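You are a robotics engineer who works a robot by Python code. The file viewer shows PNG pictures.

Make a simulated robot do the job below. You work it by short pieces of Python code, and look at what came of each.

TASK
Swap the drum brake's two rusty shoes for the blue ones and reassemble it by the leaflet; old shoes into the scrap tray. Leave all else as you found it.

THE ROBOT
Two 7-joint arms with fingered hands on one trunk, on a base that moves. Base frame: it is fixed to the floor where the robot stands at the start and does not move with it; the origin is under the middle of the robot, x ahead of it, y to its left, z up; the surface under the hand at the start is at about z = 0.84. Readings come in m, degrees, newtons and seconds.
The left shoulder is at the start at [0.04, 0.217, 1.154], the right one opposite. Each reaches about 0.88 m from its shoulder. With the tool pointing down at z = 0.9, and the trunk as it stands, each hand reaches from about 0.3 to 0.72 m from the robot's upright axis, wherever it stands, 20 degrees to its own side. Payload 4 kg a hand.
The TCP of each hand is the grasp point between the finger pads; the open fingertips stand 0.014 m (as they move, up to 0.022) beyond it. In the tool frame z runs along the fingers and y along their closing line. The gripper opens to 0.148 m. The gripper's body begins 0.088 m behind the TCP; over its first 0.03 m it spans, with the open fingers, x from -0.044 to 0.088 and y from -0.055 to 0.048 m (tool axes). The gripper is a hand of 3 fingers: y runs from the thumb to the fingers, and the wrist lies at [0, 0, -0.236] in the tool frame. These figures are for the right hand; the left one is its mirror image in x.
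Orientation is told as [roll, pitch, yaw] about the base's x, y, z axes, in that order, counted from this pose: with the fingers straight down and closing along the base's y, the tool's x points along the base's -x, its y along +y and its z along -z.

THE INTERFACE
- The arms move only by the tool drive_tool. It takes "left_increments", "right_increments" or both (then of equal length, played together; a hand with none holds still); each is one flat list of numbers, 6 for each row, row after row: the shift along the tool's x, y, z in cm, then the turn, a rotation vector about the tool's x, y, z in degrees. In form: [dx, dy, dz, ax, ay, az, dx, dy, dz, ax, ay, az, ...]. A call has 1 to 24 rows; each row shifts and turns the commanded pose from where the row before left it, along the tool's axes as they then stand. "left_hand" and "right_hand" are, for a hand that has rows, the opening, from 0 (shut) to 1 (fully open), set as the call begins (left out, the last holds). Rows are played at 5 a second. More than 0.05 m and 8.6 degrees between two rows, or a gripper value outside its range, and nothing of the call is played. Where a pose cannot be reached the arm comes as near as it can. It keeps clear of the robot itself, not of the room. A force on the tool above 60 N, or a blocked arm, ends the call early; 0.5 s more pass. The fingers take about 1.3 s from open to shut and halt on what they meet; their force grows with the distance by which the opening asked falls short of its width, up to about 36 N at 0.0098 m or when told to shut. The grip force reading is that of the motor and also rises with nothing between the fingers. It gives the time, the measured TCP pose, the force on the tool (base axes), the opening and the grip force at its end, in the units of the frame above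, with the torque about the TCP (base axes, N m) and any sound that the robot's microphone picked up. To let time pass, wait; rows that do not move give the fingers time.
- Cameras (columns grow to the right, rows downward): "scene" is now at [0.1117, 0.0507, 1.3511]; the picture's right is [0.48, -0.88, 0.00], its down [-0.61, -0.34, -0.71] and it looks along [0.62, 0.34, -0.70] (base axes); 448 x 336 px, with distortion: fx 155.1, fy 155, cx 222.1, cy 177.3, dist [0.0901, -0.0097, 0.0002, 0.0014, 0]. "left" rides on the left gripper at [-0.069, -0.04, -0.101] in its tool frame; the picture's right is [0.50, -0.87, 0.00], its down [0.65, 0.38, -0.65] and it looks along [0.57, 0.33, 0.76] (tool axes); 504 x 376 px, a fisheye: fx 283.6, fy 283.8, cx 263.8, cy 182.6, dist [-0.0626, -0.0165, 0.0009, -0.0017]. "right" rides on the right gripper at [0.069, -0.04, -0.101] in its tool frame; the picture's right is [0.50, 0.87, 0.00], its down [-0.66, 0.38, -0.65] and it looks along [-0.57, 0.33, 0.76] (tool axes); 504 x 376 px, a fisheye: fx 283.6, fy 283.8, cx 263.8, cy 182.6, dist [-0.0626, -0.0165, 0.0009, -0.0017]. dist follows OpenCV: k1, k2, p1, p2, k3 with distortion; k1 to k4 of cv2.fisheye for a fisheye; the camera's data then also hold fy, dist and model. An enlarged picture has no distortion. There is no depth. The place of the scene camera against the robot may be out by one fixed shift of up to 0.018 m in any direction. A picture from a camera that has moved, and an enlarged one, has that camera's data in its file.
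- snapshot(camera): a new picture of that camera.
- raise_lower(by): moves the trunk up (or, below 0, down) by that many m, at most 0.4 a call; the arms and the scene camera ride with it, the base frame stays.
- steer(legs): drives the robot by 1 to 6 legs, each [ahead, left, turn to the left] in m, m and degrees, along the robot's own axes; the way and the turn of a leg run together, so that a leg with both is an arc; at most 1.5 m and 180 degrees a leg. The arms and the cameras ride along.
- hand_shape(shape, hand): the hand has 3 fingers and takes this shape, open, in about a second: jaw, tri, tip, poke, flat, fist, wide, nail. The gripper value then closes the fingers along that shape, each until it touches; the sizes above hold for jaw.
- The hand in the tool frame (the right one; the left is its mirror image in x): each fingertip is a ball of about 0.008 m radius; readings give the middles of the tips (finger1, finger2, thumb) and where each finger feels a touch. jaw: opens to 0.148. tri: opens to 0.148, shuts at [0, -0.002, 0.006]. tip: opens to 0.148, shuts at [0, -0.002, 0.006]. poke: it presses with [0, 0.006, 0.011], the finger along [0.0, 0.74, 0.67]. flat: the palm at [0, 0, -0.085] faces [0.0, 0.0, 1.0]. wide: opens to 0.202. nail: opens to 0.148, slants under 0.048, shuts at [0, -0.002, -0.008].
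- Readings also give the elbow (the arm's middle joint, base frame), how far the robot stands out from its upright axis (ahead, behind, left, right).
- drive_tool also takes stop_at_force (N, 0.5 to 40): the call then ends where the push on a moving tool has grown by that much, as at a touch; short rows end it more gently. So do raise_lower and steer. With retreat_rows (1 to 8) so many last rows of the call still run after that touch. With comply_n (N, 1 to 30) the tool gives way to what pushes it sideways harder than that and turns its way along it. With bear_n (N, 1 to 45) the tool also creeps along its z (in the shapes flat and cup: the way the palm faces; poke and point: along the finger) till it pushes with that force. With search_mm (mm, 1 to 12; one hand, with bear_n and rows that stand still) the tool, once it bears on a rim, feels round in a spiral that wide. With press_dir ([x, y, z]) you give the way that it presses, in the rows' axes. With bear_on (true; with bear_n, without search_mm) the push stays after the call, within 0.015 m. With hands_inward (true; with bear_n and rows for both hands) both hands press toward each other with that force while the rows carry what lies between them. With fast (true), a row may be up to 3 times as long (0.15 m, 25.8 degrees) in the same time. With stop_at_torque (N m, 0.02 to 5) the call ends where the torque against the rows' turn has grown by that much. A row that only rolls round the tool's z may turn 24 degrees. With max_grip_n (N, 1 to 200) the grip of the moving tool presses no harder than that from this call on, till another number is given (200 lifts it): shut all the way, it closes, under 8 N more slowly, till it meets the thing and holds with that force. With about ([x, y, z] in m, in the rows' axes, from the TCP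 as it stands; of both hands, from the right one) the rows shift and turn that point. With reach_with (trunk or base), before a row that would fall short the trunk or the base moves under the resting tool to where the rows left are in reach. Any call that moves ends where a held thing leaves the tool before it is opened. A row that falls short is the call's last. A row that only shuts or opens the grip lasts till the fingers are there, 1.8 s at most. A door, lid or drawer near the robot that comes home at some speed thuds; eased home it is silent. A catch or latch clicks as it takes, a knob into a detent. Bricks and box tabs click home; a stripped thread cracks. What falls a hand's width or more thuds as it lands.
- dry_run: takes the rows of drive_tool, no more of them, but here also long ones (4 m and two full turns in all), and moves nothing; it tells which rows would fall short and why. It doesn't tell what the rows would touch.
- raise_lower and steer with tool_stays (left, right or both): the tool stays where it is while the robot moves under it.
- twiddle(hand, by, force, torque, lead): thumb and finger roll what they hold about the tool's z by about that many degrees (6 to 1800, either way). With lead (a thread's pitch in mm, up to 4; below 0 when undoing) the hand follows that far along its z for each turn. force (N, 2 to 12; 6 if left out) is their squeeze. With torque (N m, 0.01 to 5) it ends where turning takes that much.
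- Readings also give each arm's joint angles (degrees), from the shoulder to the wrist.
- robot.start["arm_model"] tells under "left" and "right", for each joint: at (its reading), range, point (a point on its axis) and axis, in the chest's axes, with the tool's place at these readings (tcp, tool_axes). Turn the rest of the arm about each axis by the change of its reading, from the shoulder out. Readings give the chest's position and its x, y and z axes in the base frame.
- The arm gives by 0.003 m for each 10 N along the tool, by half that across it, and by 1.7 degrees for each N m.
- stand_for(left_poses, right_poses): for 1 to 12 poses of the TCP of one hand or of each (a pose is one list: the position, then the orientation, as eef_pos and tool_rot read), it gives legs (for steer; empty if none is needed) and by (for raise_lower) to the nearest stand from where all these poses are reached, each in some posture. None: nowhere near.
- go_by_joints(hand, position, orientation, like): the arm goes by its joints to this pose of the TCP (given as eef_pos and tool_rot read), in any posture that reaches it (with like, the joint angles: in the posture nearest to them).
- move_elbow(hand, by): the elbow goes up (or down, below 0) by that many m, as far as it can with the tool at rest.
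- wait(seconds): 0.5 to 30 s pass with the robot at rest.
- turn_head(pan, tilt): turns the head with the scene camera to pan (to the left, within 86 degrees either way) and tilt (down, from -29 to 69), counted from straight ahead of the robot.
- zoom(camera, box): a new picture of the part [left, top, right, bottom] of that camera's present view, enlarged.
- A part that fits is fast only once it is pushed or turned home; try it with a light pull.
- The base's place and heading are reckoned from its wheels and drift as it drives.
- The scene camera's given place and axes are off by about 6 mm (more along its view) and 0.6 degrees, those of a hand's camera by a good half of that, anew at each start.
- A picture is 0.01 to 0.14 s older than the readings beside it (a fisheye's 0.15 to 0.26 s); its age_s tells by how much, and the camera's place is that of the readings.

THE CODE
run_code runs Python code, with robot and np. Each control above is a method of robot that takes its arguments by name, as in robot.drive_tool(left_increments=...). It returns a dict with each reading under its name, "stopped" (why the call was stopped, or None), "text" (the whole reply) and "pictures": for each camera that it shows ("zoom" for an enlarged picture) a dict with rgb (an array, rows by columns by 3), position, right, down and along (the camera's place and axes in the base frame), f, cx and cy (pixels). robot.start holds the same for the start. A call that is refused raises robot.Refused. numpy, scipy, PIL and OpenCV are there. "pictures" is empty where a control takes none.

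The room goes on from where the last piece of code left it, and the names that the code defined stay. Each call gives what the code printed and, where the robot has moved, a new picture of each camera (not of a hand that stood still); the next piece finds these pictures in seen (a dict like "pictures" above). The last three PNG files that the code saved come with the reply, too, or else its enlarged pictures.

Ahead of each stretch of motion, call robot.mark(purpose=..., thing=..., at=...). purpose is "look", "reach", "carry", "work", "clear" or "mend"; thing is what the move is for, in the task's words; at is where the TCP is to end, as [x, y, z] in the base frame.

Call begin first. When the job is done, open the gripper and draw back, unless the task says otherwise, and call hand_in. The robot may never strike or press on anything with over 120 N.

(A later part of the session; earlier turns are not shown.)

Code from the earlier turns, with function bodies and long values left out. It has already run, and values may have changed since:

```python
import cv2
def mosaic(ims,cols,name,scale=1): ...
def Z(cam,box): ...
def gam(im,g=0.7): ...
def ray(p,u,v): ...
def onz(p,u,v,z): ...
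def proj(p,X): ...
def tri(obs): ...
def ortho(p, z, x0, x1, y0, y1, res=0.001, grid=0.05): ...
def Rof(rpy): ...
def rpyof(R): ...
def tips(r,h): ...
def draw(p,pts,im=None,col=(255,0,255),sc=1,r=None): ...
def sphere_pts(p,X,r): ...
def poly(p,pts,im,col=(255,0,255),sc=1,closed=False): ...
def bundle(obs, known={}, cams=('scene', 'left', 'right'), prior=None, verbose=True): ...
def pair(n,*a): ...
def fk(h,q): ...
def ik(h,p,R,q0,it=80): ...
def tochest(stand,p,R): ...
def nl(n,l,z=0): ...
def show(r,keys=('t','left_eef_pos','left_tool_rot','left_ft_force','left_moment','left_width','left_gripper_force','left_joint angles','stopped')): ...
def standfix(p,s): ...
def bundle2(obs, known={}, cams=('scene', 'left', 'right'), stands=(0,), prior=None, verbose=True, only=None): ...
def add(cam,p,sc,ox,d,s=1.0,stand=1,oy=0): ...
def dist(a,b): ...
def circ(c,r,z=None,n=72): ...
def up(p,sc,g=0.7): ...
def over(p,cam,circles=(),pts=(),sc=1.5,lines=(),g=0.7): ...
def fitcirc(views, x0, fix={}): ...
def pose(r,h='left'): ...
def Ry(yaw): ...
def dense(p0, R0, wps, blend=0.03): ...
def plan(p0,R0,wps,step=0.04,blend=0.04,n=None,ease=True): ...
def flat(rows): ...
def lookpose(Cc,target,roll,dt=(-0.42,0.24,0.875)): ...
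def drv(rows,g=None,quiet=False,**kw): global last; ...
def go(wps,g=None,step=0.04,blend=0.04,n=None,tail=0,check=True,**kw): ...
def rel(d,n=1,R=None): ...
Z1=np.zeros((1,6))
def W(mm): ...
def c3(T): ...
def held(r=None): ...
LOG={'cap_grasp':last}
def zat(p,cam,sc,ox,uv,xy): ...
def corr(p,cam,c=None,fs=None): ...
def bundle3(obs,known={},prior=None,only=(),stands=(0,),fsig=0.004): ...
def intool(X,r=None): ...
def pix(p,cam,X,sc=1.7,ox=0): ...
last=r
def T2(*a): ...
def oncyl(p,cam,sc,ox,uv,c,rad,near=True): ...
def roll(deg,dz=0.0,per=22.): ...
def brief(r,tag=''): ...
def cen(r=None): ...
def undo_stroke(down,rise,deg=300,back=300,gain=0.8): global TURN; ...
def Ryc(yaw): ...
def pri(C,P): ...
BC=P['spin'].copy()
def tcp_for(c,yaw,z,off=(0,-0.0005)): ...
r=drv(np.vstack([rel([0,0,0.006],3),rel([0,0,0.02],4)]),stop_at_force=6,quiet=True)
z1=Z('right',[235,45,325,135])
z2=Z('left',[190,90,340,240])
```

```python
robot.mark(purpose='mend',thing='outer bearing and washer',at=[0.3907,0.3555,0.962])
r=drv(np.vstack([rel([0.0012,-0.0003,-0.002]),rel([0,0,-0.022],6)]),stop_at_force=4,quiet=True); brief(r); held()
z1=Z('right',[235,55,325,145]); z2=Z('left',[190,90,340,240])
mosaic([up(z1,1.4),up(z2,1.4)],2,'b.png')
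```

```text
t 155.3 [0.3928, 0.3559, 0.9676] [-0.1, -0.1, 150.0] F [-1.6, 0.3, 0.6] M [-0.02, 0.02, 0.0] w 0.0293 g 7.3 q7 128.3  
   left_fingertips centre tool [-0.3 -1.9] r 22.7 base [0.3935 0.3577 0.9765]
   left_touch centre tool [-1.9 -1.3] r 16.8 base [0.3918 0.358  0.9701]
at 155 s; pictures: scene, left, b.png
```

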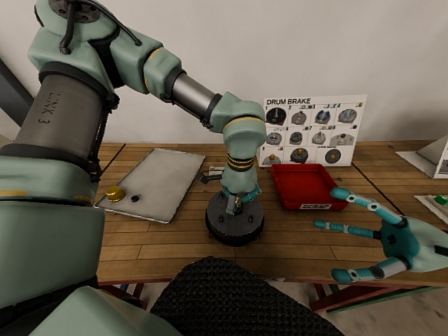

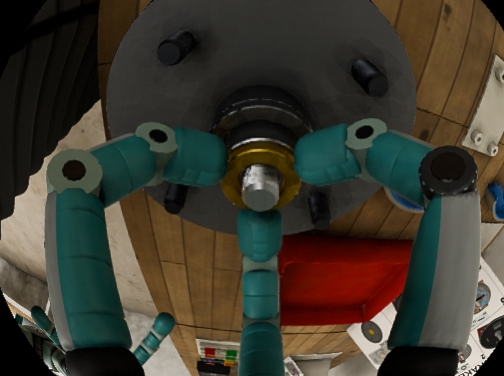

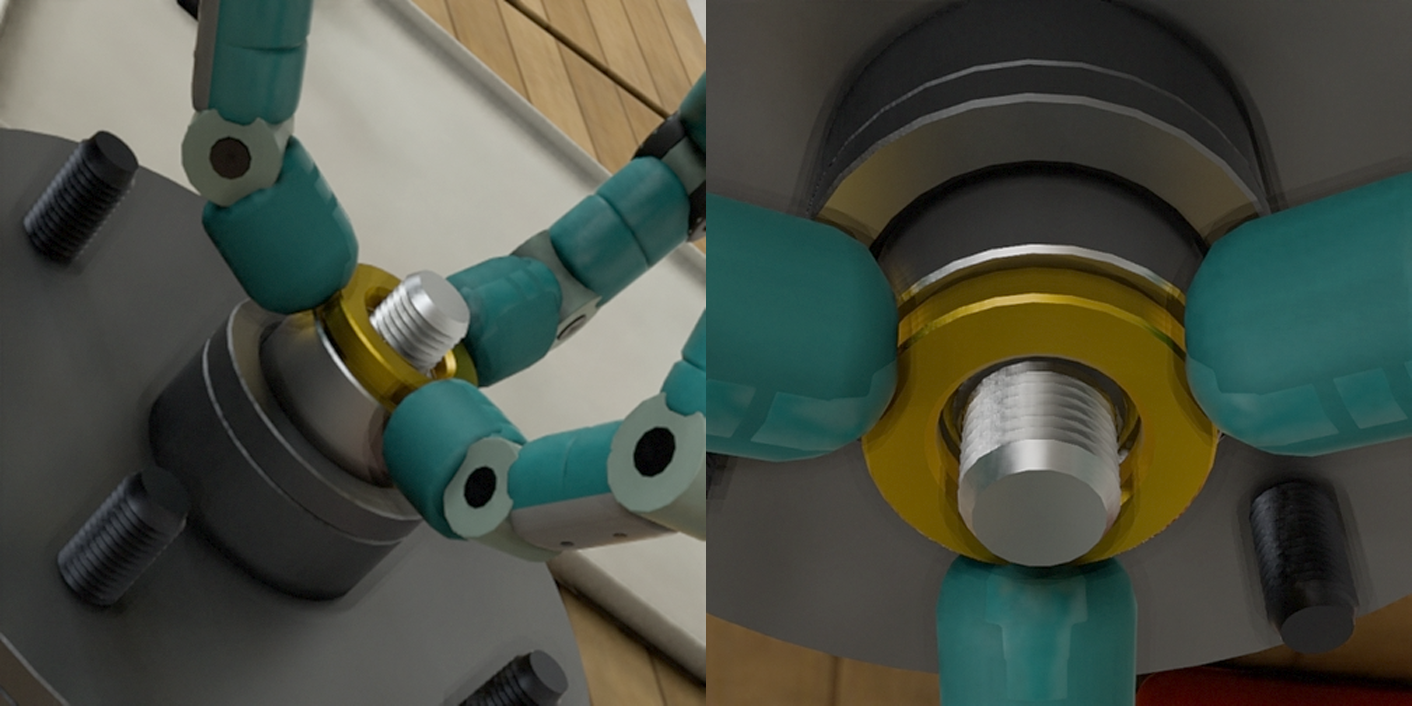

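```python
drv(np.vstack([Z1,rel([-0.001,0.0,-0.006],2)]),g=W(42),quiet=True); brief(last)
r=drv(np.vstack([Z1]),g=0,max_grip_n=12,quiet=True); brief(r); print(r['left_fingertips'],r.get('left_touch')); held()
LOG['bearing_grasp']=last
z1=Z('right',[235,55,325,145]); z2=Z('left',[190,90,340,240])
mosaic([up(z1,1.4),up(z2,1.4)],2,'b.png')
```

```text
t 157.0 [0.3902, 0.3548, 0.9608] [-0.1, -0.1, 150.0] F [-0.4, 0.7, 0.5] M [0.0, -0.01, 0.05] w 0.0417 g 0.1 q7 129.2  
 t 158.2 [0.3907, 0.3555, 0.9616] [-0.1, -0.1, 150.0] F [0.01, 0.13, 0.12] M [-0.01, 0.04, -0.02] w 0.0313 g 8.8 q7 129.3  
[[-0.0189, 0.0105, -0.0092], [0.0179, 0.0102, -0.0089], [0.0, -0.0254, -0.01]] [[-0.0152, 0.0076, -0.0058], [0.0133, 0.008, -0.0062], [0.0005, -0.0192, -0.0055]]
   left_fingertips centre tool [-0.6 -2.8] r 22.6 base [0.3916 0.3582 0.971 ]
   left_touch centre tool [-0.8 -2. ] r 17.3 base [0.391  0.3576 0.9674]
at 158 s; pictures: scene, left, b.png
```

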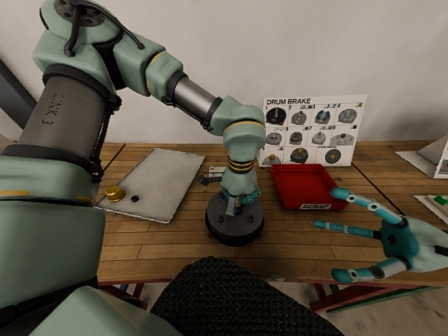

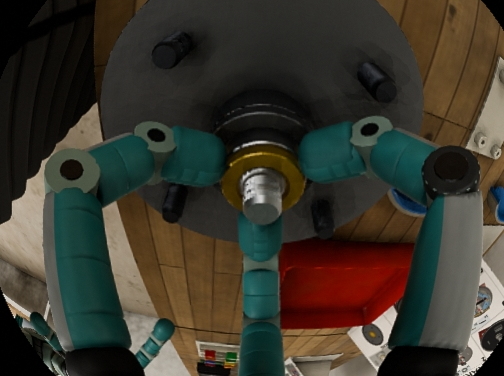

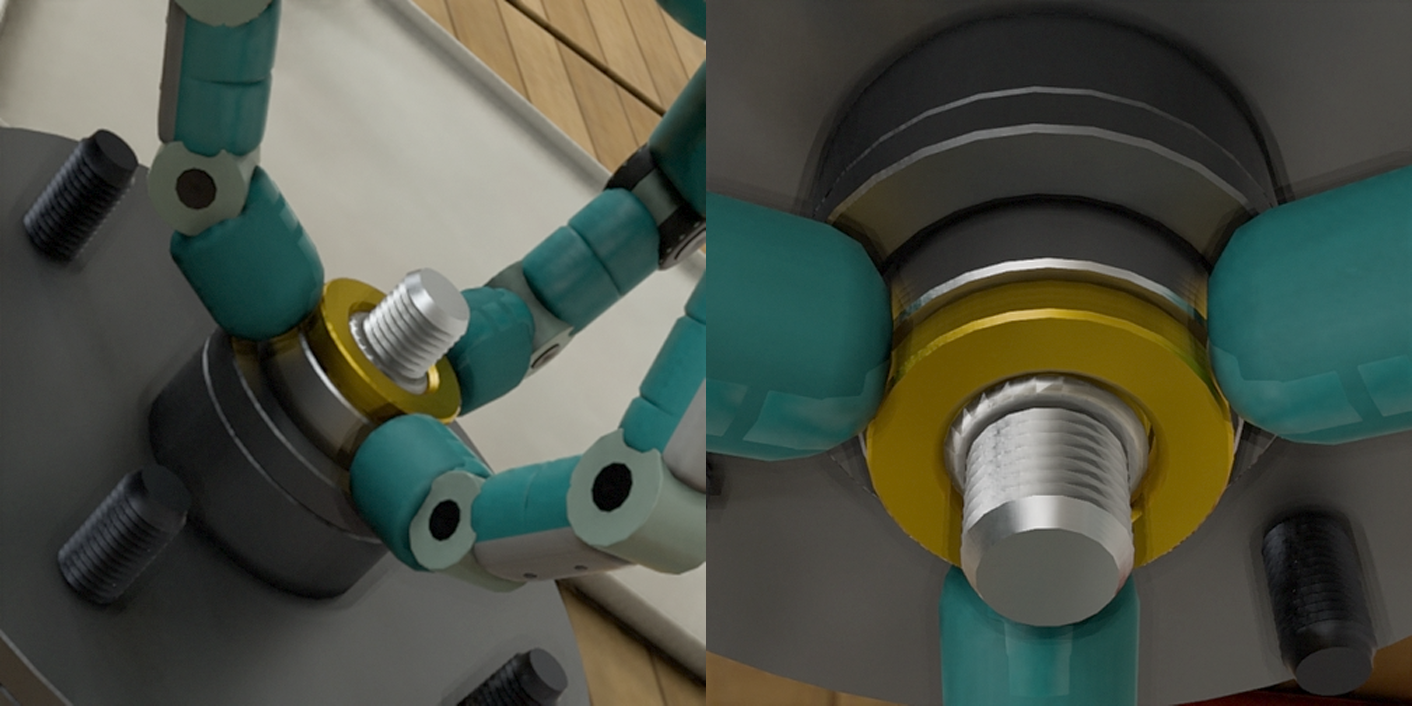

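```python
robot.mark(purpose='carry',thing='outer bearing and washer',at=[0.385,0.69,0.854])
r=drv(np.vstack([rel([0,0,0.012],3),rel([0,0,0.036],3)]),quiet=True); brief(r); held()
z1=Z('right',[235,35,335,135]); z2=Z('left',[190,90,340,240])
mosaic([up(z1,1.4),up(z2,1.4)],2,'b.png')
```

```text
t 160.0 [0.3904, 0.3561, 1.0092] [-0.1, 0.0, 150.0] F [0.2, -0.4, -1.3] M [0.01, -0.04, 0.02] w 0.0291 g 12.2 q7 123.7  
   left_fingertips centre tool [-0.8 -2.2] r 22.1 base [0.3908 0.3584 1.0173]
   left_touch centre tool [-0.1 -2.3] r 17.5 base [0.3914 0.3582 1.0105]
at 160 s; pictures: scene, left, b.png
```

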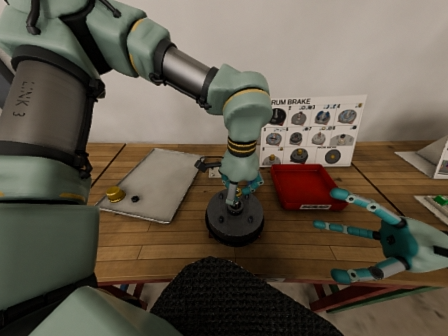

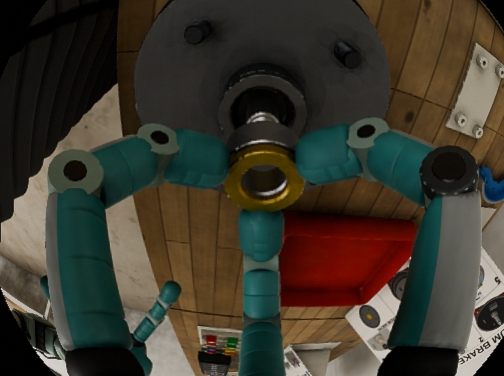

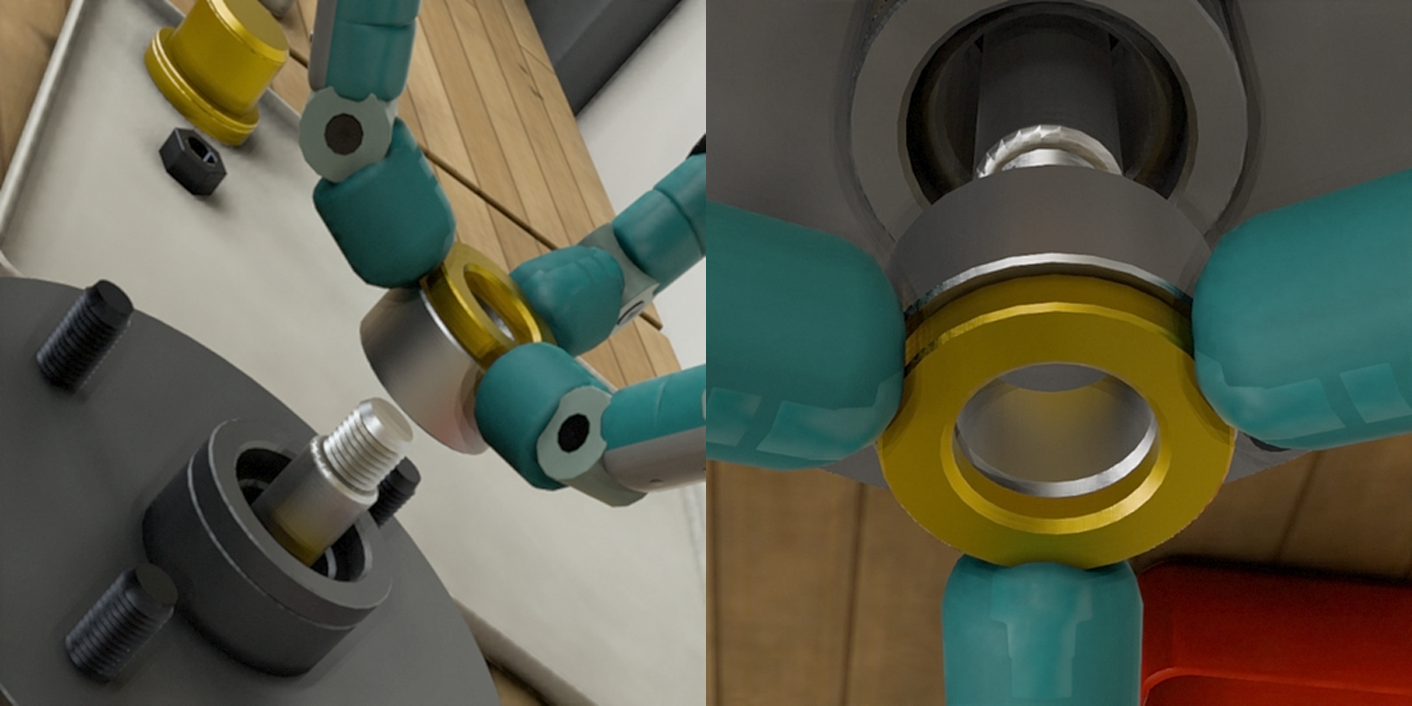

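```python
p,R=pose(last)
go([([0.39,0.48,1.0],Ry(140)),([0.385,0.675,0.90],Ry(120)),([0.385,0.685,0.868],Ry(120))],step=0.035,blend=0.03,quiet=True); brief(last); held()
r=drv(rel([0,0,-0.02],8),stop_at_force=2.5,quiet=True); brief(r); held(); LOG['bearing_place']=last
z1=Z('scene',[105,175,180,231]); z2=Z('left',[190,90,340,240]); z3=Z('right',[235,65,319,149])
mosaic([up(z1,1.7),up(z2,1.4)],2,'a.png'); mosaic([up(z3,1.6,0.6)],1,'b.png')
```

```text
rows 13 err mm [ 1.1 -1.7 -2. ] deg [-0.4  -0.11  0.3 ]
 t 163.9 [0.3861, 0.6833, 0.866] [0.1, 0.4, 120.3] F [-0.2, 0.2, -1.7] M [-0.02, 0.0, -0.03] w 0.0294 g 11.8 q7 41.5  
   left_fingertips centre tool [-0.8 -2.2] r 22.1 base [0.3876 0.6851 0.8741]
   left_touch centre tool [-0.4 -2.8] r 17.0 base [0.3884 0.6851 0.8673]
 t 165.7 [0.3847, 0.6828, 0.8553] [0.0, 0.3, 120.1] F [0.1, -1.1, -0.4] M [0.0, 0.03, -0.01] w 0.0295 g 11.8 q7 43.1 STOP stopped in row 7 (left hand): the force on the tool changed by as much 
   left_fingertips centre tool [ 0.2 -2.1] r 22.3 base [0.3866 0.6837 0.8638]
   left_touch centre tool [-0.4 -1.6] r 17.2 base [0.3859 0.684  0.8571]
at 166 s; pictures: scene, left, a.png, b.png
```

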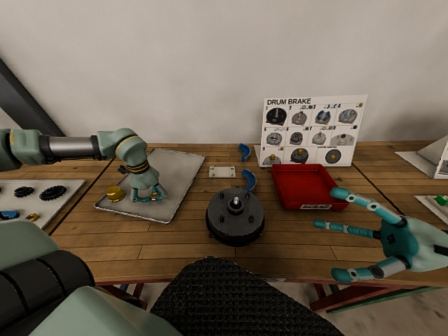

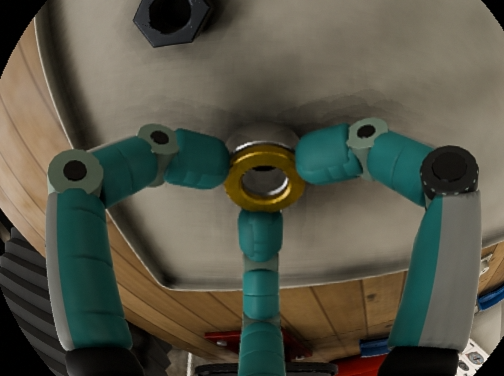

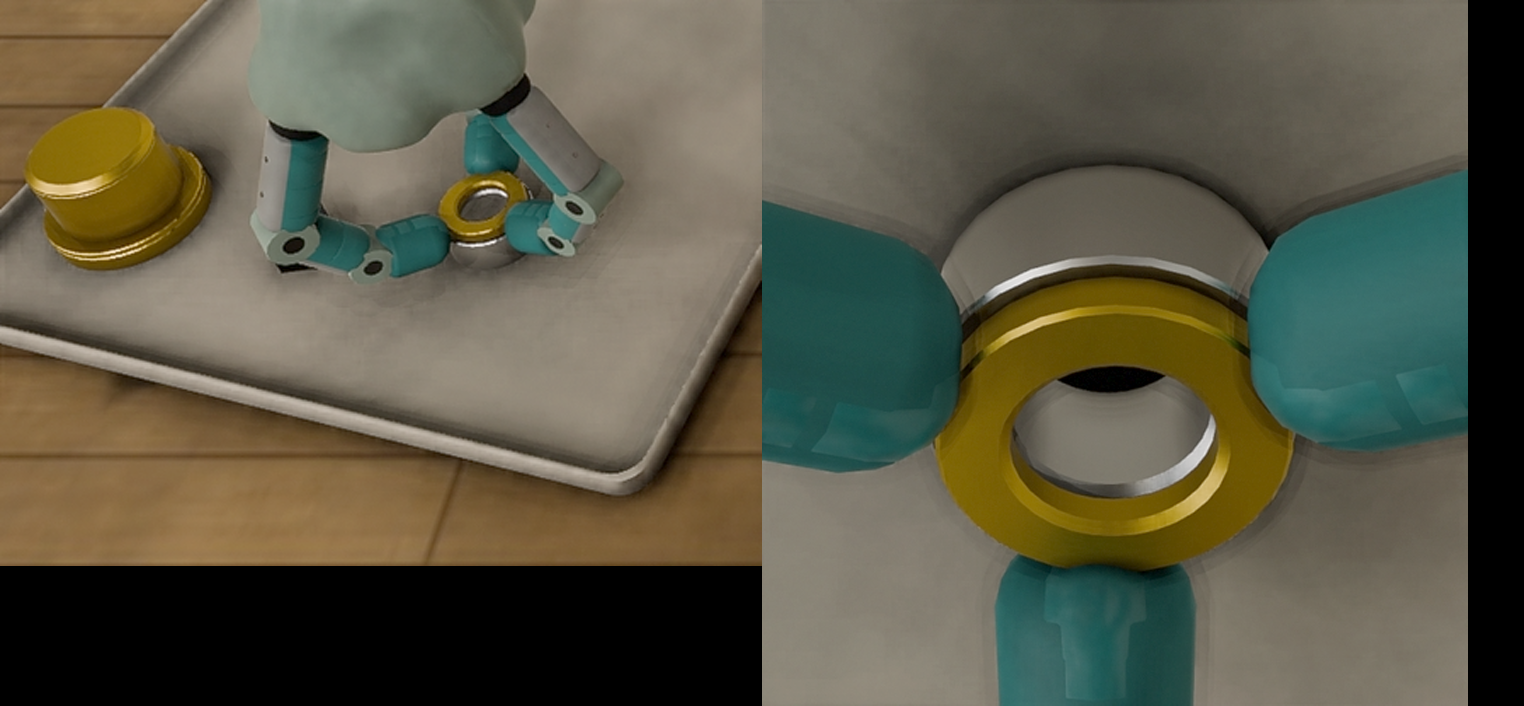

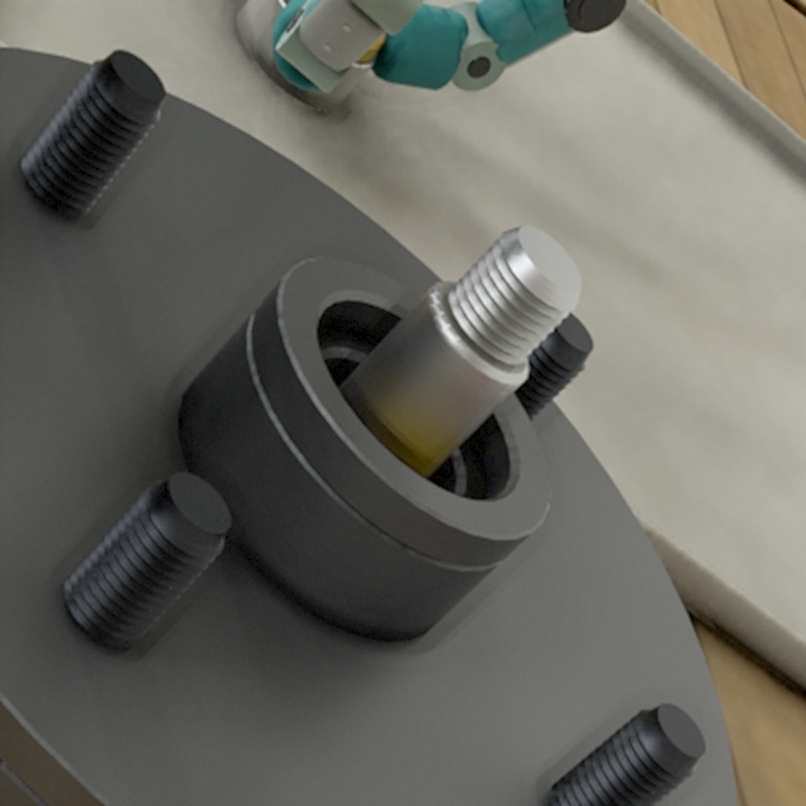

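```python
robot.mark(purpose='clear',thing='outer bearing and washer',at=[0.385,0.683,0.9])
drv(Z1,g=W(44),quiet=True)
robot.mark(purpose='reach',thing='drum',at=[BC[0],BC[1],0.952])
p,R=pose(last)
go([([p[0],p[1],0.91],Ry(120)),([0.39,0.42,1.02],Ry(141)),tcp_for(BC,141,1.012)],step=0.045,blend=0.025,quiet=True); brief(last)
last=robot.hand_shape(shape='jaw',hand='left')
p,R=pose(last); tp,tR=tcp_for(BC,141,0.953,(0,-0.001))
rows=np.vstack([Z1,plan(p,R,[(tp,tR)],step=0.02)])
drv(rows,g=W(64),quiet=True); brief(last); print(last['left_fingertips'])
z1=Z('right',[215,55,325,165]); z2=Z('left',[150,40,380,250])
mosaic([up(z1,1.4),up(z2,1.4)],2,'b.png')
```

```text
rows 11 err mm [-0.7  1.3 -2.5] deg [-0.11  0.34 -0.2 ]
 t 170.1 [0.39, 0.3575, 1.0095] [0.3, -0.2, 140.8] F [0.0, 0.7, 0.5] M [-0.02, 0.0, -0.03] w 0.0479 g 0.0 q7 113.6  
 t 174.3 [0.3908, 0.3564, 0.9539] [-0.1, -0.1, 140.9] F [-0.8, -1.0, 0.1] M [0.02, -0.02, 0.0] w 0.0645 g 0.0 q7 121.0  
[[-0.0352, 0.0198, 0.0047], [0.0347, 0.0194, 0.0062], [-0.0004, -0.0404, 0.006]]
at 174 s; pictures: scene, left, b.png
```

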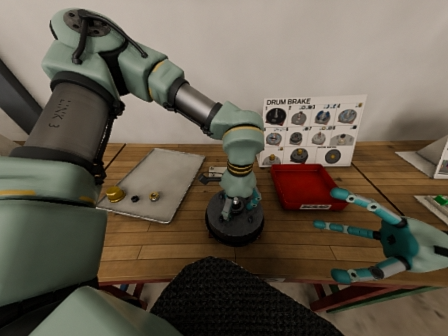

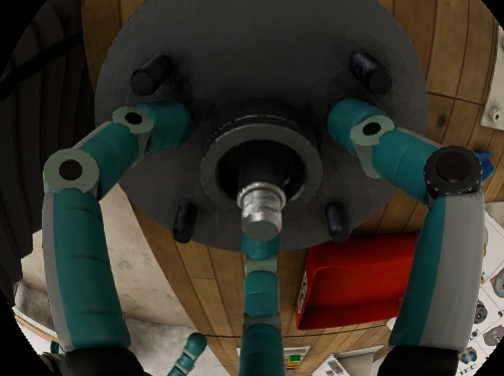

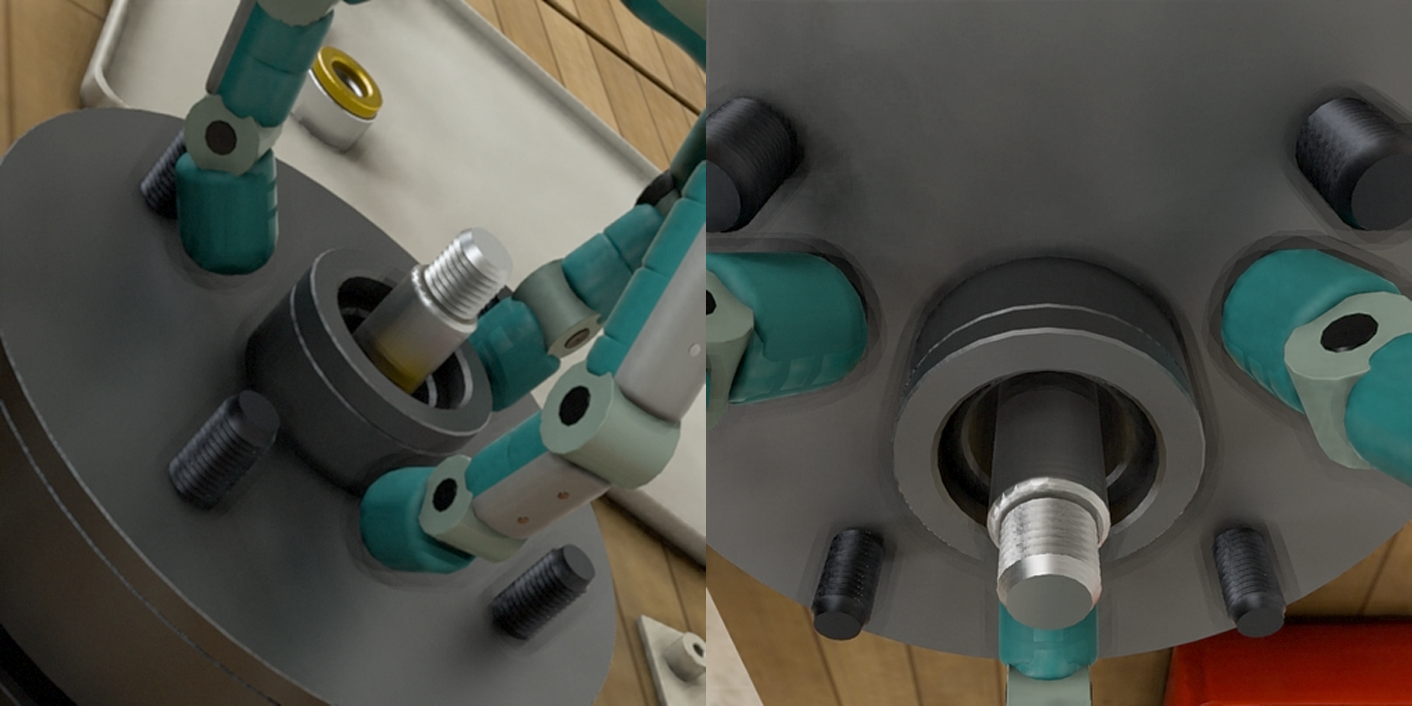

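```python
drv(rel([0,0,-0.0025]),quiet=True)
r=drv(np.vstack([Z1,Z1]),g=0,max_grip_n=200,quiet=True); brief(r); held(); LOG['drum_grasp']=last
zdg=Z('left',[150,40,380,250])
robot.mark(purpose='carry',thing='drum',at=[0.54,0.785,0.91])
r=drv(np.vstack([rel([0,0,0.018],6),Z1,Z1]),quiet=True); brief(r); held()
z1=Z('right',[180,55,330,205]); z2=Z('left',[150,40,380,250])
mosaic([up(z1,1.4),up(z2,1.4)],2,'b.png')
```

```text
t 176.5 [0.3925, 0.3575, 0.95] [-0.2, 0.0, 140.9] F [0.37, 0.52, 0.25] M [0.03, -0.01, 0.0] w 0.0439 g 36.1 q7 121.3  
   left_fingertips centre tool [-1.1  1.4] r 29.4 base [0.3907 0.3572 0.9449]
   left_touch centre tool [-0.4  0.8] r 24.3 base [0.3917 0.3572 0.9449]
 t 178.9 [0.3909, 0.3563, 0.9683] [-0.1, 0.0, 140.9] F [-0.03, 0.31, -23.7] M [0.02, -0.04, 0.01] w 0.0438 g 36.0 q7 119.7  
   left_fingertips centre tool [-0.9  1.3] r 29.3 base [0.3894 0.3559 0.9627]
   left_touch centre tool [-0.9  0.9] r 24.5 base [0.3897 0.3562 0.963 ]
at 179 s; pictures: scene, left, b.png
```

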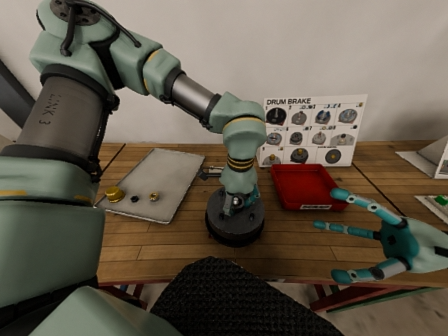

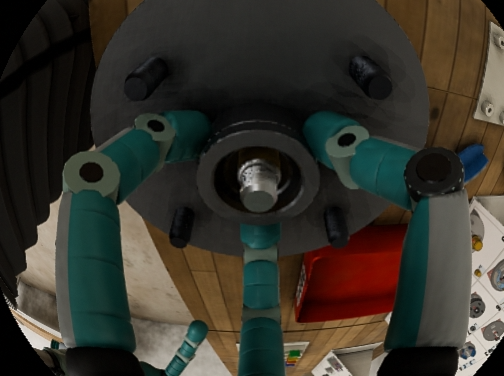

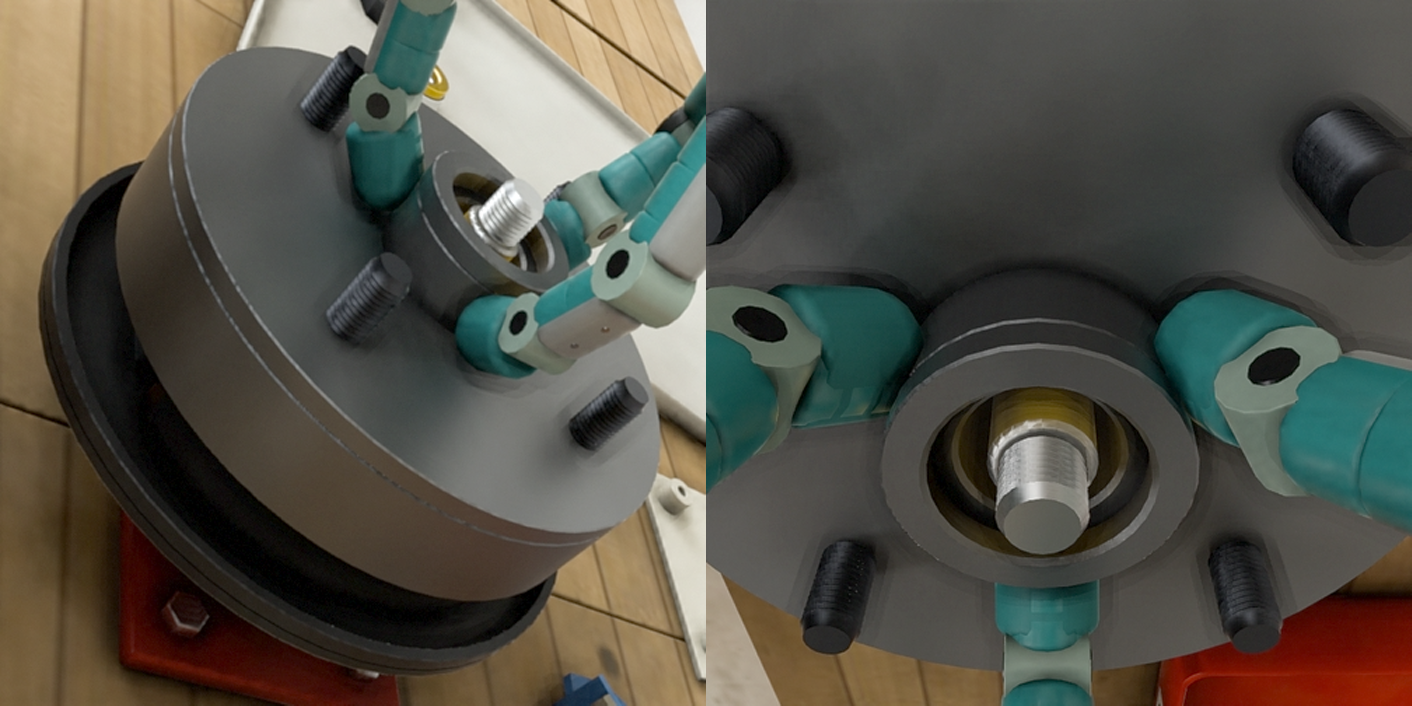

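```python
def shift(a,b,box):
    A=cv2.cvtColor(a['rgb'],cv2.COLOR_RGB2GRAY).astype(np.float32); B=cv2.cvtColor(b['rgb'],cv2.COLOR_RGB2GRAY).astype(np.float32)
    x0,y0,x1,y1=[int(v) for v in box]; m=cv2.matchTemplate(B,A[y0:y1,x0:x1],cv2.TM_CCOEFF_NORMED); _,s,_,l=cv2.minMaxLoc(m); u,v=l
    du=dv=0
    if 0<u<m.shape[1]-1: du=0.5*(m[v,u-1]-m[v,u+1])/(m[v,u-1]-2*m[v,u]+m[v,u+1])
    if 0<v<m.shape[0]-1: dv=0.5*(m[v-1,u]-m[v+1,u])/(m[v-1,u]-2*m[v,u]+m[v+1,u])
    return round(float(u+du-x0),2),round(float(v+dv-y0),2),round(s,2)
print(z2['f'],[shift(zdg,z2,b) for b in [(5,70,70,175),(410,70,495,175),(60,380,130,470),(350,380,420,470),(190,215,300,270)]])
print(fitcirc([(z1,'right',1.4,0,[(117,235),(135,330),(190,420),(290,520),(400,585),(470,601)])],[0.39,0.356,0.91,0.085],{0:0.3897,1:0.3562}))
print(fitcirc([(z1,'right',1.4,0,[(185,130),(205,250),(300,390),(420,490),(560,532),(655,470),(270,47)])],[0.39,0.356,0.95,0.085],{0:0.3897,1:0.3562}))
```

```text
510.3 [(2.02, -2.89, 0.98), (-1.08, -0.93, 0.98), (0.2, -3.33, 0.98), (-1.05, -1.96, 0.96), (0.48, -2.69, 0.96)]
(array([0.3897, 0.3562, 0.9163, 0.0877]), 0.43)
(array([0.3897, 0.3562, 0.9497, 0.0876]), 1.53)
at 179 s; pictures: none, as the robot has not moved
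```

```python
p,R=pose(last)
r=drv(plan(p,R,[([0.3915,0.3568,1.056],R)],step=0.014),quiet=True); brief(r); held()
z1=Z('right',[180,20,360,200]); z2=Z('left',[150,40,380,250]); print([shift(zdg,z2,b) for b in [(60,380,130,470),(350,380,420,470),(190,215,300,270)]])
mosaic([up(z1,1.6),up(z2,1.2)],2,'b.png')
```

```text
t 181.1 [0.3923, 0.3537, 1.0564] [-0.1, -0.1, 140.9] F [0.2, -0.5, -23.3] M [0.0, -0.04, 0.02] w 0.0438 g 36.1 q7 108.7  
   left_fingertips centre tool [-0.9  1.3] r 29.3 base [0.3908 0.3533 1.0508]
   left_touch centre tool [-0.7  0.9] r 25.3 base [0.3912 0.3534 1.0515]
[(0.64, -4.94, 0.81), (-1.35, -2.39, 0.73), (-0.42, -2.83, 0.93)]
at 181 s; pictures: scene, left, b.png
```

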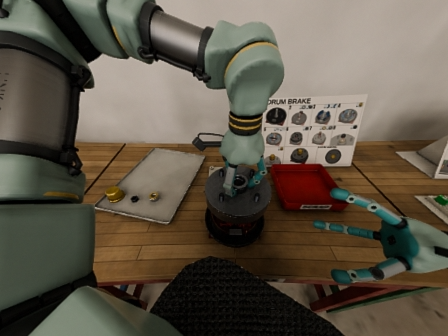

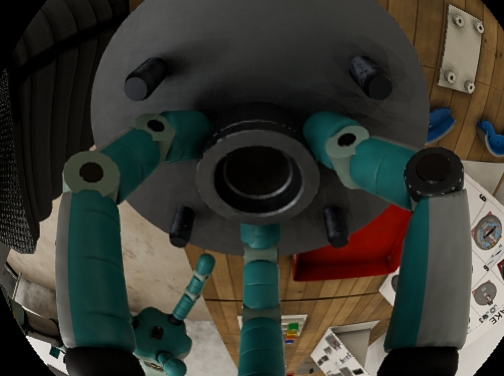

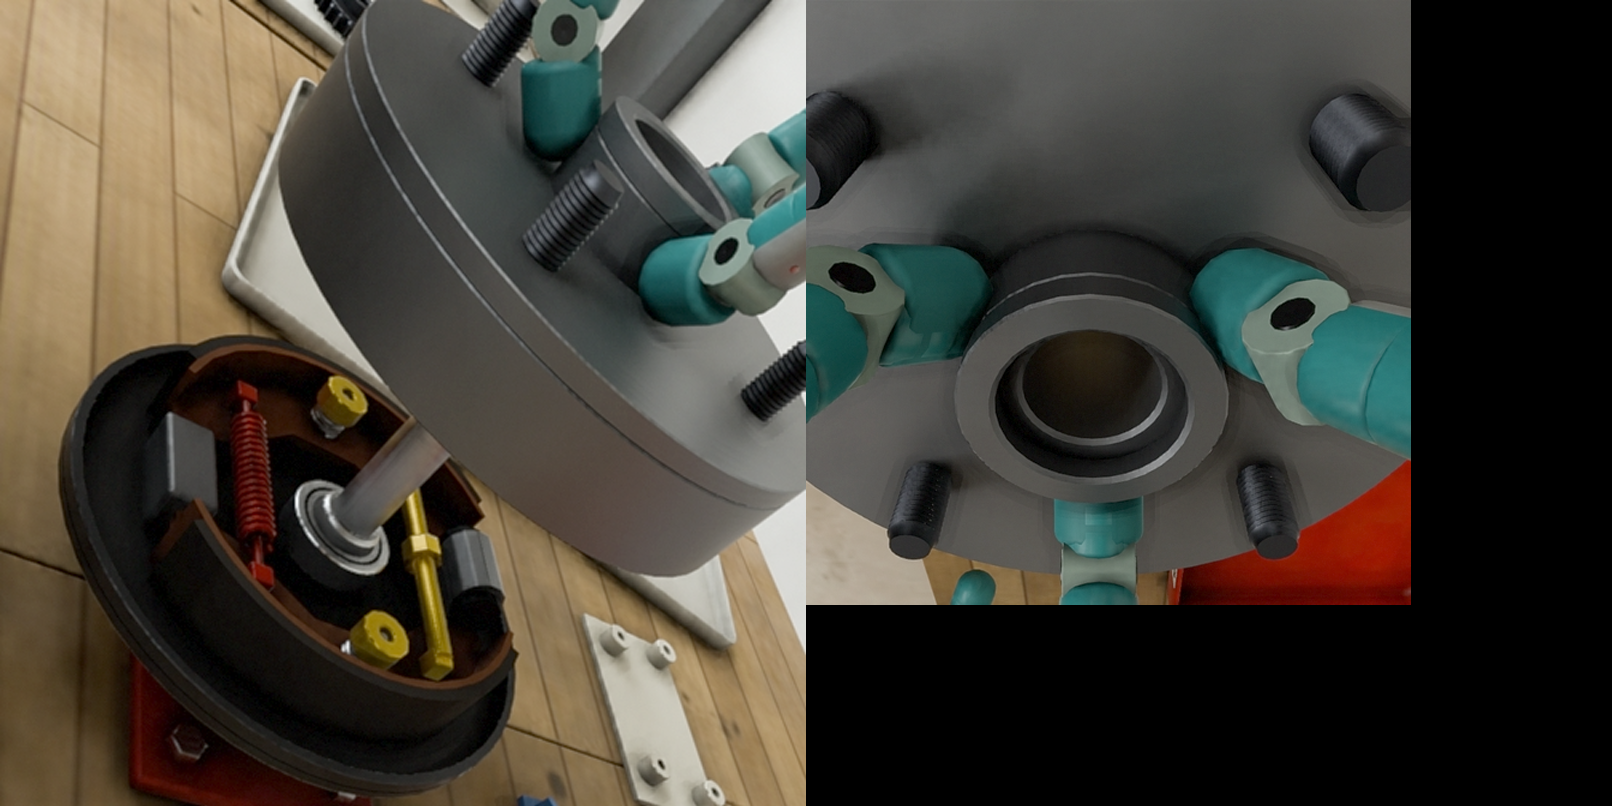

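```python
p,R=pose(last)
go([([0.43,0.52,1.056],Ry(141)),([0.52,0.79,0.975],Ry(141)),([0.52,0.79,0.908],Ry(141))],step=0.03,blend=0.05,quiet=True); brief(last)
r=drv(np.vstack([rel([0,0,-0.022],11)]),stop_at_force=20,quiet=True); brief(r); held()
```

```text
rows 20 err mm [-1.8  3.9 -1.3] deg [-0.06 -0.08  0.2 ]
 t 185.6 [0.5182, 0.7939, 0.9067] [0.0, 0.1, 141.2] F [0.3, -1.0, -23.9] M [0.05, -0.03, 0.0] w 0.0444 g 35.5 q7 31.7  
 t 188.2 [0.5189, 0.794, 0.8991] [-0.1, 0.1, 141.3] F [1.8, 1.4, -15.4] M [0.03, -0.03, -0.02] w 0.0445 g 35.9 q7 32.2 STOP stopped in row 11 (left hand): the force on the tool changed by as muc 
   left_fingertips centre tool [-1.2  1.1] r 29.2 base [0.5173 0.7939 0.8936]
   left_touch centre tool [-0.1  0.9] r 24.8 base [0.5183 0.7933 0.8941]
at 188 s; pictures: scene, left
```

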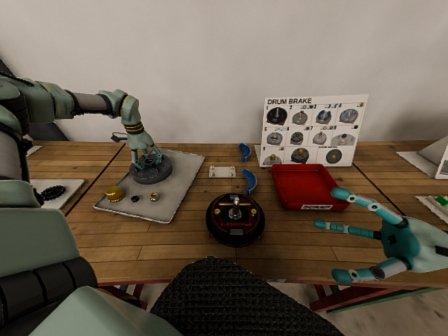

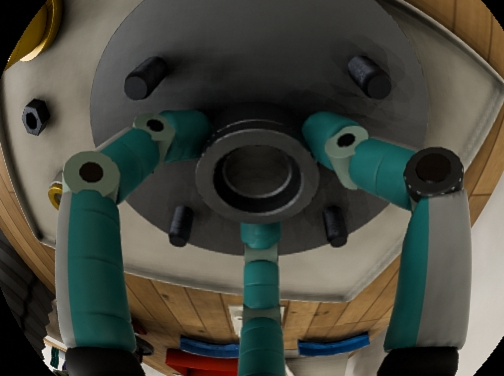

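```python
r=drv(np.vstack([rel([0,0,-0.003],2),Z1,Z1]),quiet=True); brief(r); LOG['drum_place']=last
z1=Z('scene',[115,140,190,196]); zS=Z('scene',[199,188,274,246]); zR=Z('right',[180,85,310,215]); z2=Z('left',[150,40,380,250]); print([shift(zdg,z2,b) for b in [(60,380,130,470),(350,380,420,470),(190,215,300,270)]])
mosaic([up(z1,2,0.6),up(zS,2,0.5)],2,'a.png'); mosaic([up(zR,2.4,0.5)],1,'b.png')
```

```text
t 189.1 [0.5188, 0.7938, 0.8988] [-0.2, 0.2, 141.3] F [1.95, 2.1, -11.09] M [0.0, 0.06, 0.0] w 0.0446 g 35.6 q7 32.4  
[(-0.19, -4.9, 0.78), (-9.48, -24.14, 0.58), (-0.2, -4.19, 0.96)]
at 189 s; pictures: scene, a.png, b.png
```

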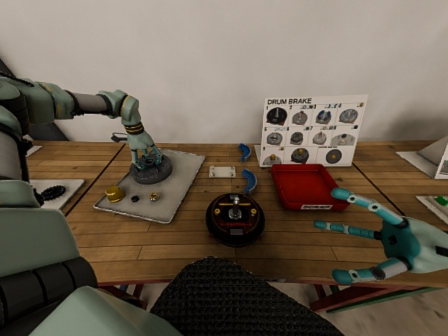

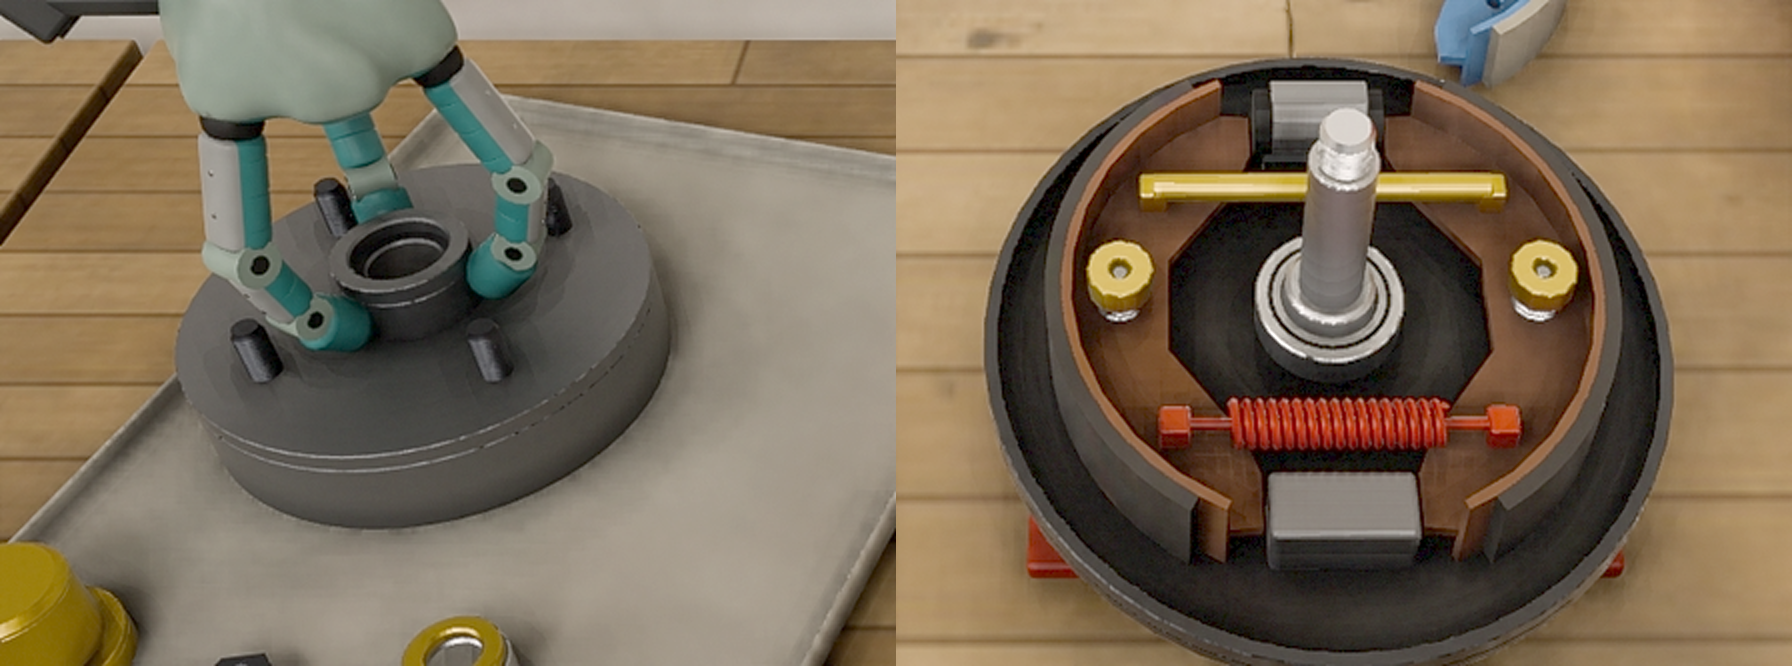

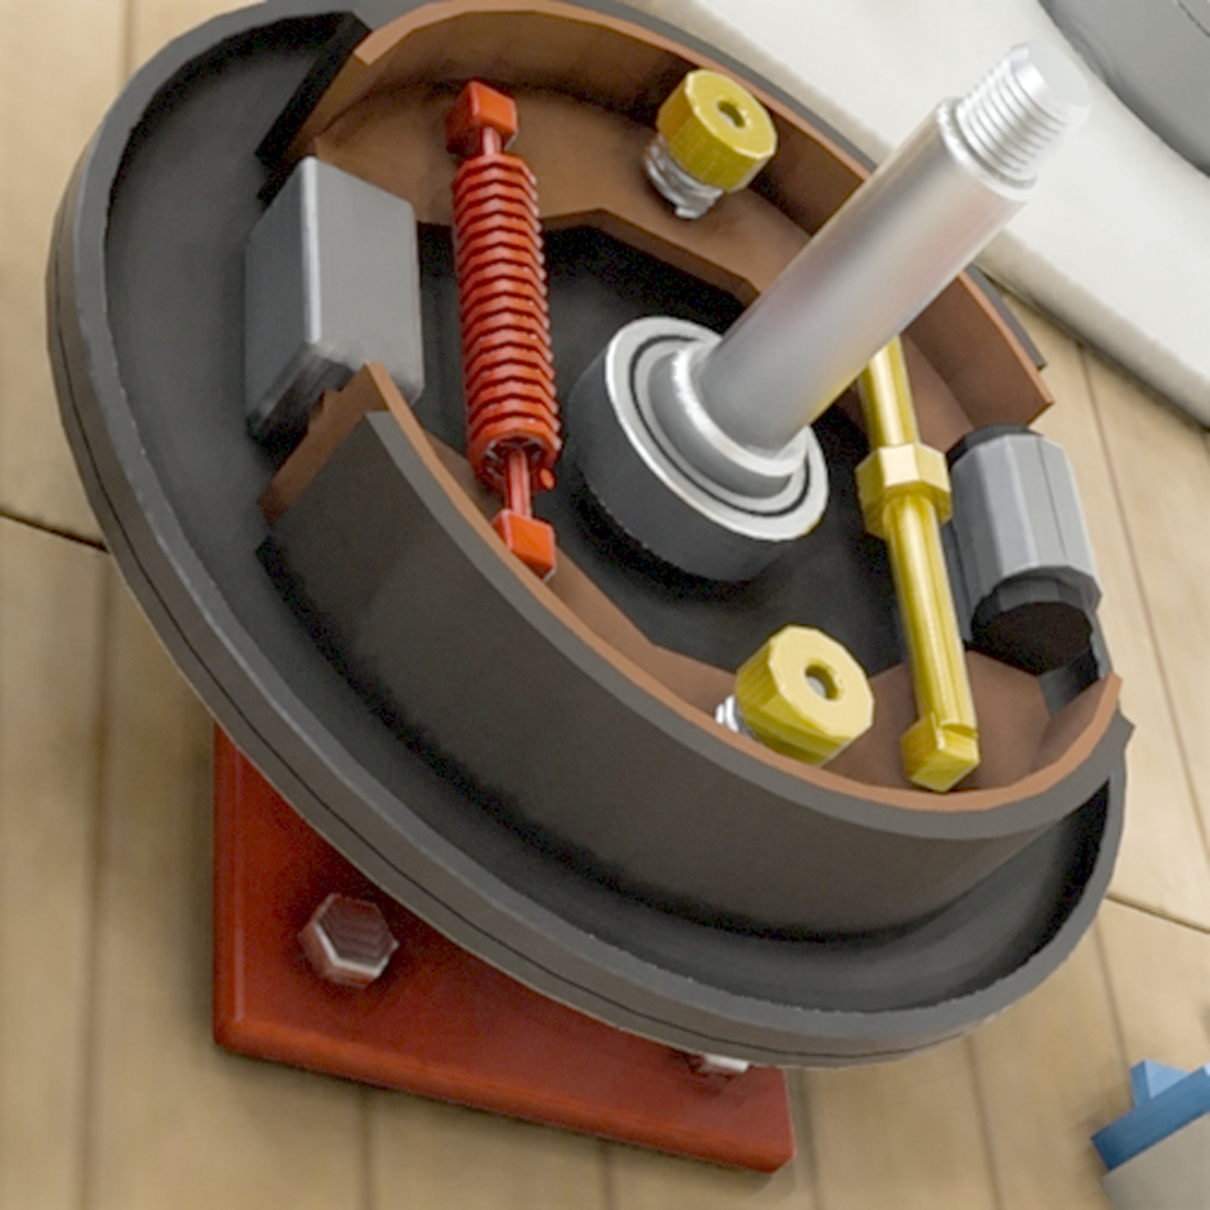

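```python
def SR(a,b): return T2((zS,'scene',2,896,a),(zR,'right',2.4,0,b))
cl=SR((1120,268),(733,113))[0]; cr=SR((1544,268),(823,682))[0]
print('spindle',SR((1347,127),(1057,76)),'cups',cl,cr,(cl+cr)/2,np.linalg.norm(cl-cr),np.degrees(np.arctan2(*(cl-cr)[1::-1]))-90)
TH=21.0
def B(X):
    a=np.radians(TH); d=np.array(X)-[BC[0],BC[1],0]; return np.array([d[0]*np.cos(a)+d[1]*np.sin(a),-d[0]*np.sin(a)+d[1]*np.cos(a),d[2]])
def Bi(n,l,z):
    a=np.radians(TH); return np.array([BC[0]+n*np.cos(a)-l*np.sin(a),BC[1]+n*np.sin(a)+l*np.cos(a),z])
for nm,a,b in [('cupL',(1120,268),(733,113)),('cupR',(1544,268),(823,682)),('sprL',(1174,418),(494,108)),('sprR',(1504,418),(535,540)),('ancFL',(1270,475),(413,206)),('ancFR',(1417,475),(424,385)),('ancNL',(1270,537),(311,158)),('ancNR',(1420,537),(316,342)),
  ('cylL',(1270,97),(1040,440)),('cylR',(1367,97),(1062,570)),('rimR_near',(1468,498),(376,363)),('rimL_near',(1231,498),(371,65)),('rimL_far',(1220,88),(1055,402)),('rimR_far',(1412,88),(1113,673)),('strutR',(1502,180),(963,735)),
  ('webL_in1',(1169,349),(602,208)),('webL_in2',(1169,262),(745,280)),('webR_in1',(1491,349),(652,645))]:
    X,e=SR(a,b); print(nm,np.round(B(X)*1000,1),e)
print('bearing top',fitcirc([(zR,'right',2.4,0,[(650,318),(607,370),(640,455),(710,515),(780,541),(826,490)])],[0,0,0.905,0.02],{0:BC[0],1:BC[1]}))
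print('cupR top',fitcirc([(zR,'right',2.4,0,[(790,627),(820,630),(872,690),(870,725),(845,742),(800,720),(770,665)])],[cr[0],cr[1],cr[2],0.009],{2:cr[2]}))
print('plate lip',fitcirc([(zR,'right',2.4,0,[(80,280),(110,480),(300,770),(600,975),(900,1030),(1100,860)])],[0,0,0.89,0.098],{0:BC[0],1:BC[1]}))
print('lining top',fitcirc([(zR,'right',2.4,0,[(368,415),(430,520),(560,670),(720,780),(900,836),(1050,820)])],[0,0,0.92,0.08],{0:BC[0],1:BC[1]}))
print('lining bottom',fitcirc([(zR,'right',2.4,0,[(257,548),(320,660),(450,790),(620,890),(800,940),(900,930)])],[0,0,0.89,0.08],{0:BC[0],1:BC[1]}))
print('rim inner top',fitcirc([(zR,'right',2.4,0,[(420,430),(500,530),(650,670),(800,760),(930,790),(1050,755)])],[0,0,0.92,0.072],{0:BC[0],1:BC[1]}))
```

```text
spindle (array([0.3901, 0.3568, 0.9847]), [0.0009, 0.0009]) cups [0.3695 0.4105 0.9223] [0.4106 0.3022 0.9218] [0.3901 0.3563 0.9221] 0.11578425958973233 20.784614304907663
cupL [ -0.7  58.  922.3] [0.0009, 0.0009]
cupR [ -1.1 -57.8 921.8] [0.0007, 0.0007]
sprL [-40.4  43.6 912.7] [0.0011, 0.0011]
sprR [-40.7 -42.6 912.9] [0.0006, 0.0006]
ancFL [-53.5  18.9 908.1] [0.0006, 0.0006]
ancFR [-54.7 -18.7 909.9] [0.0005, 0.0005]
ancNL [-69.7  19.6 907.6] [0.0005, 0.0005]
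ancNR [-70.5 -17.9 908.8] [0.0003, 0.0003]
cylL [ 57.5  14.5 922. ] [0.0014, 0.0014]
cylR [ 56.5 -13.9 921.9] [0.0021, 0.0021]
rimR_near [-66.7 -29.2 919.4] [0.0014, 0.0014]
rimL_near [-65.7  29.6 919.2] [0.001, 0.001]
rimL_far [ 64.6  28.7 919.7] [0.0, 0.0]
rimR_far [ 64.8 -28.8 918.3] [0.0003, 0.0003]
strutR [ 31.6 -51.4 916. ] [0.0013, 0.0013]
webL_in1 [-15.2  44.7 904.3] [0.0011, 0.0011]
webL_in2 [ 13.3  44.5 903.9] [0.0008, 0.0008]
webR_in1 [-15.1 -43.8 903.5] [0.0008, 0.0008]
bearing top (array([0.391 , 0.3566, 0.9078, 0.0206]), 1.38)
cupR top (array([0.4097, 0.3014, 0.9218, 0.0093]), 0.32)
plate lip (array([0.391 , 0.3566, 0.8887, 0.095 ]), 1.5)
lining top (array([0.391 , 0.3566, 0.9146, 0.076 ]), 0.68)
lining bottom (array([0.391 , 0.3566, 0.8858, 0.0763]), 0.85)
rim inner top (array([0.391 , 0.3566, 0.9166, 0.0686]), 0.7)
at 189 s; pictures: none, as the robot has not moved
```

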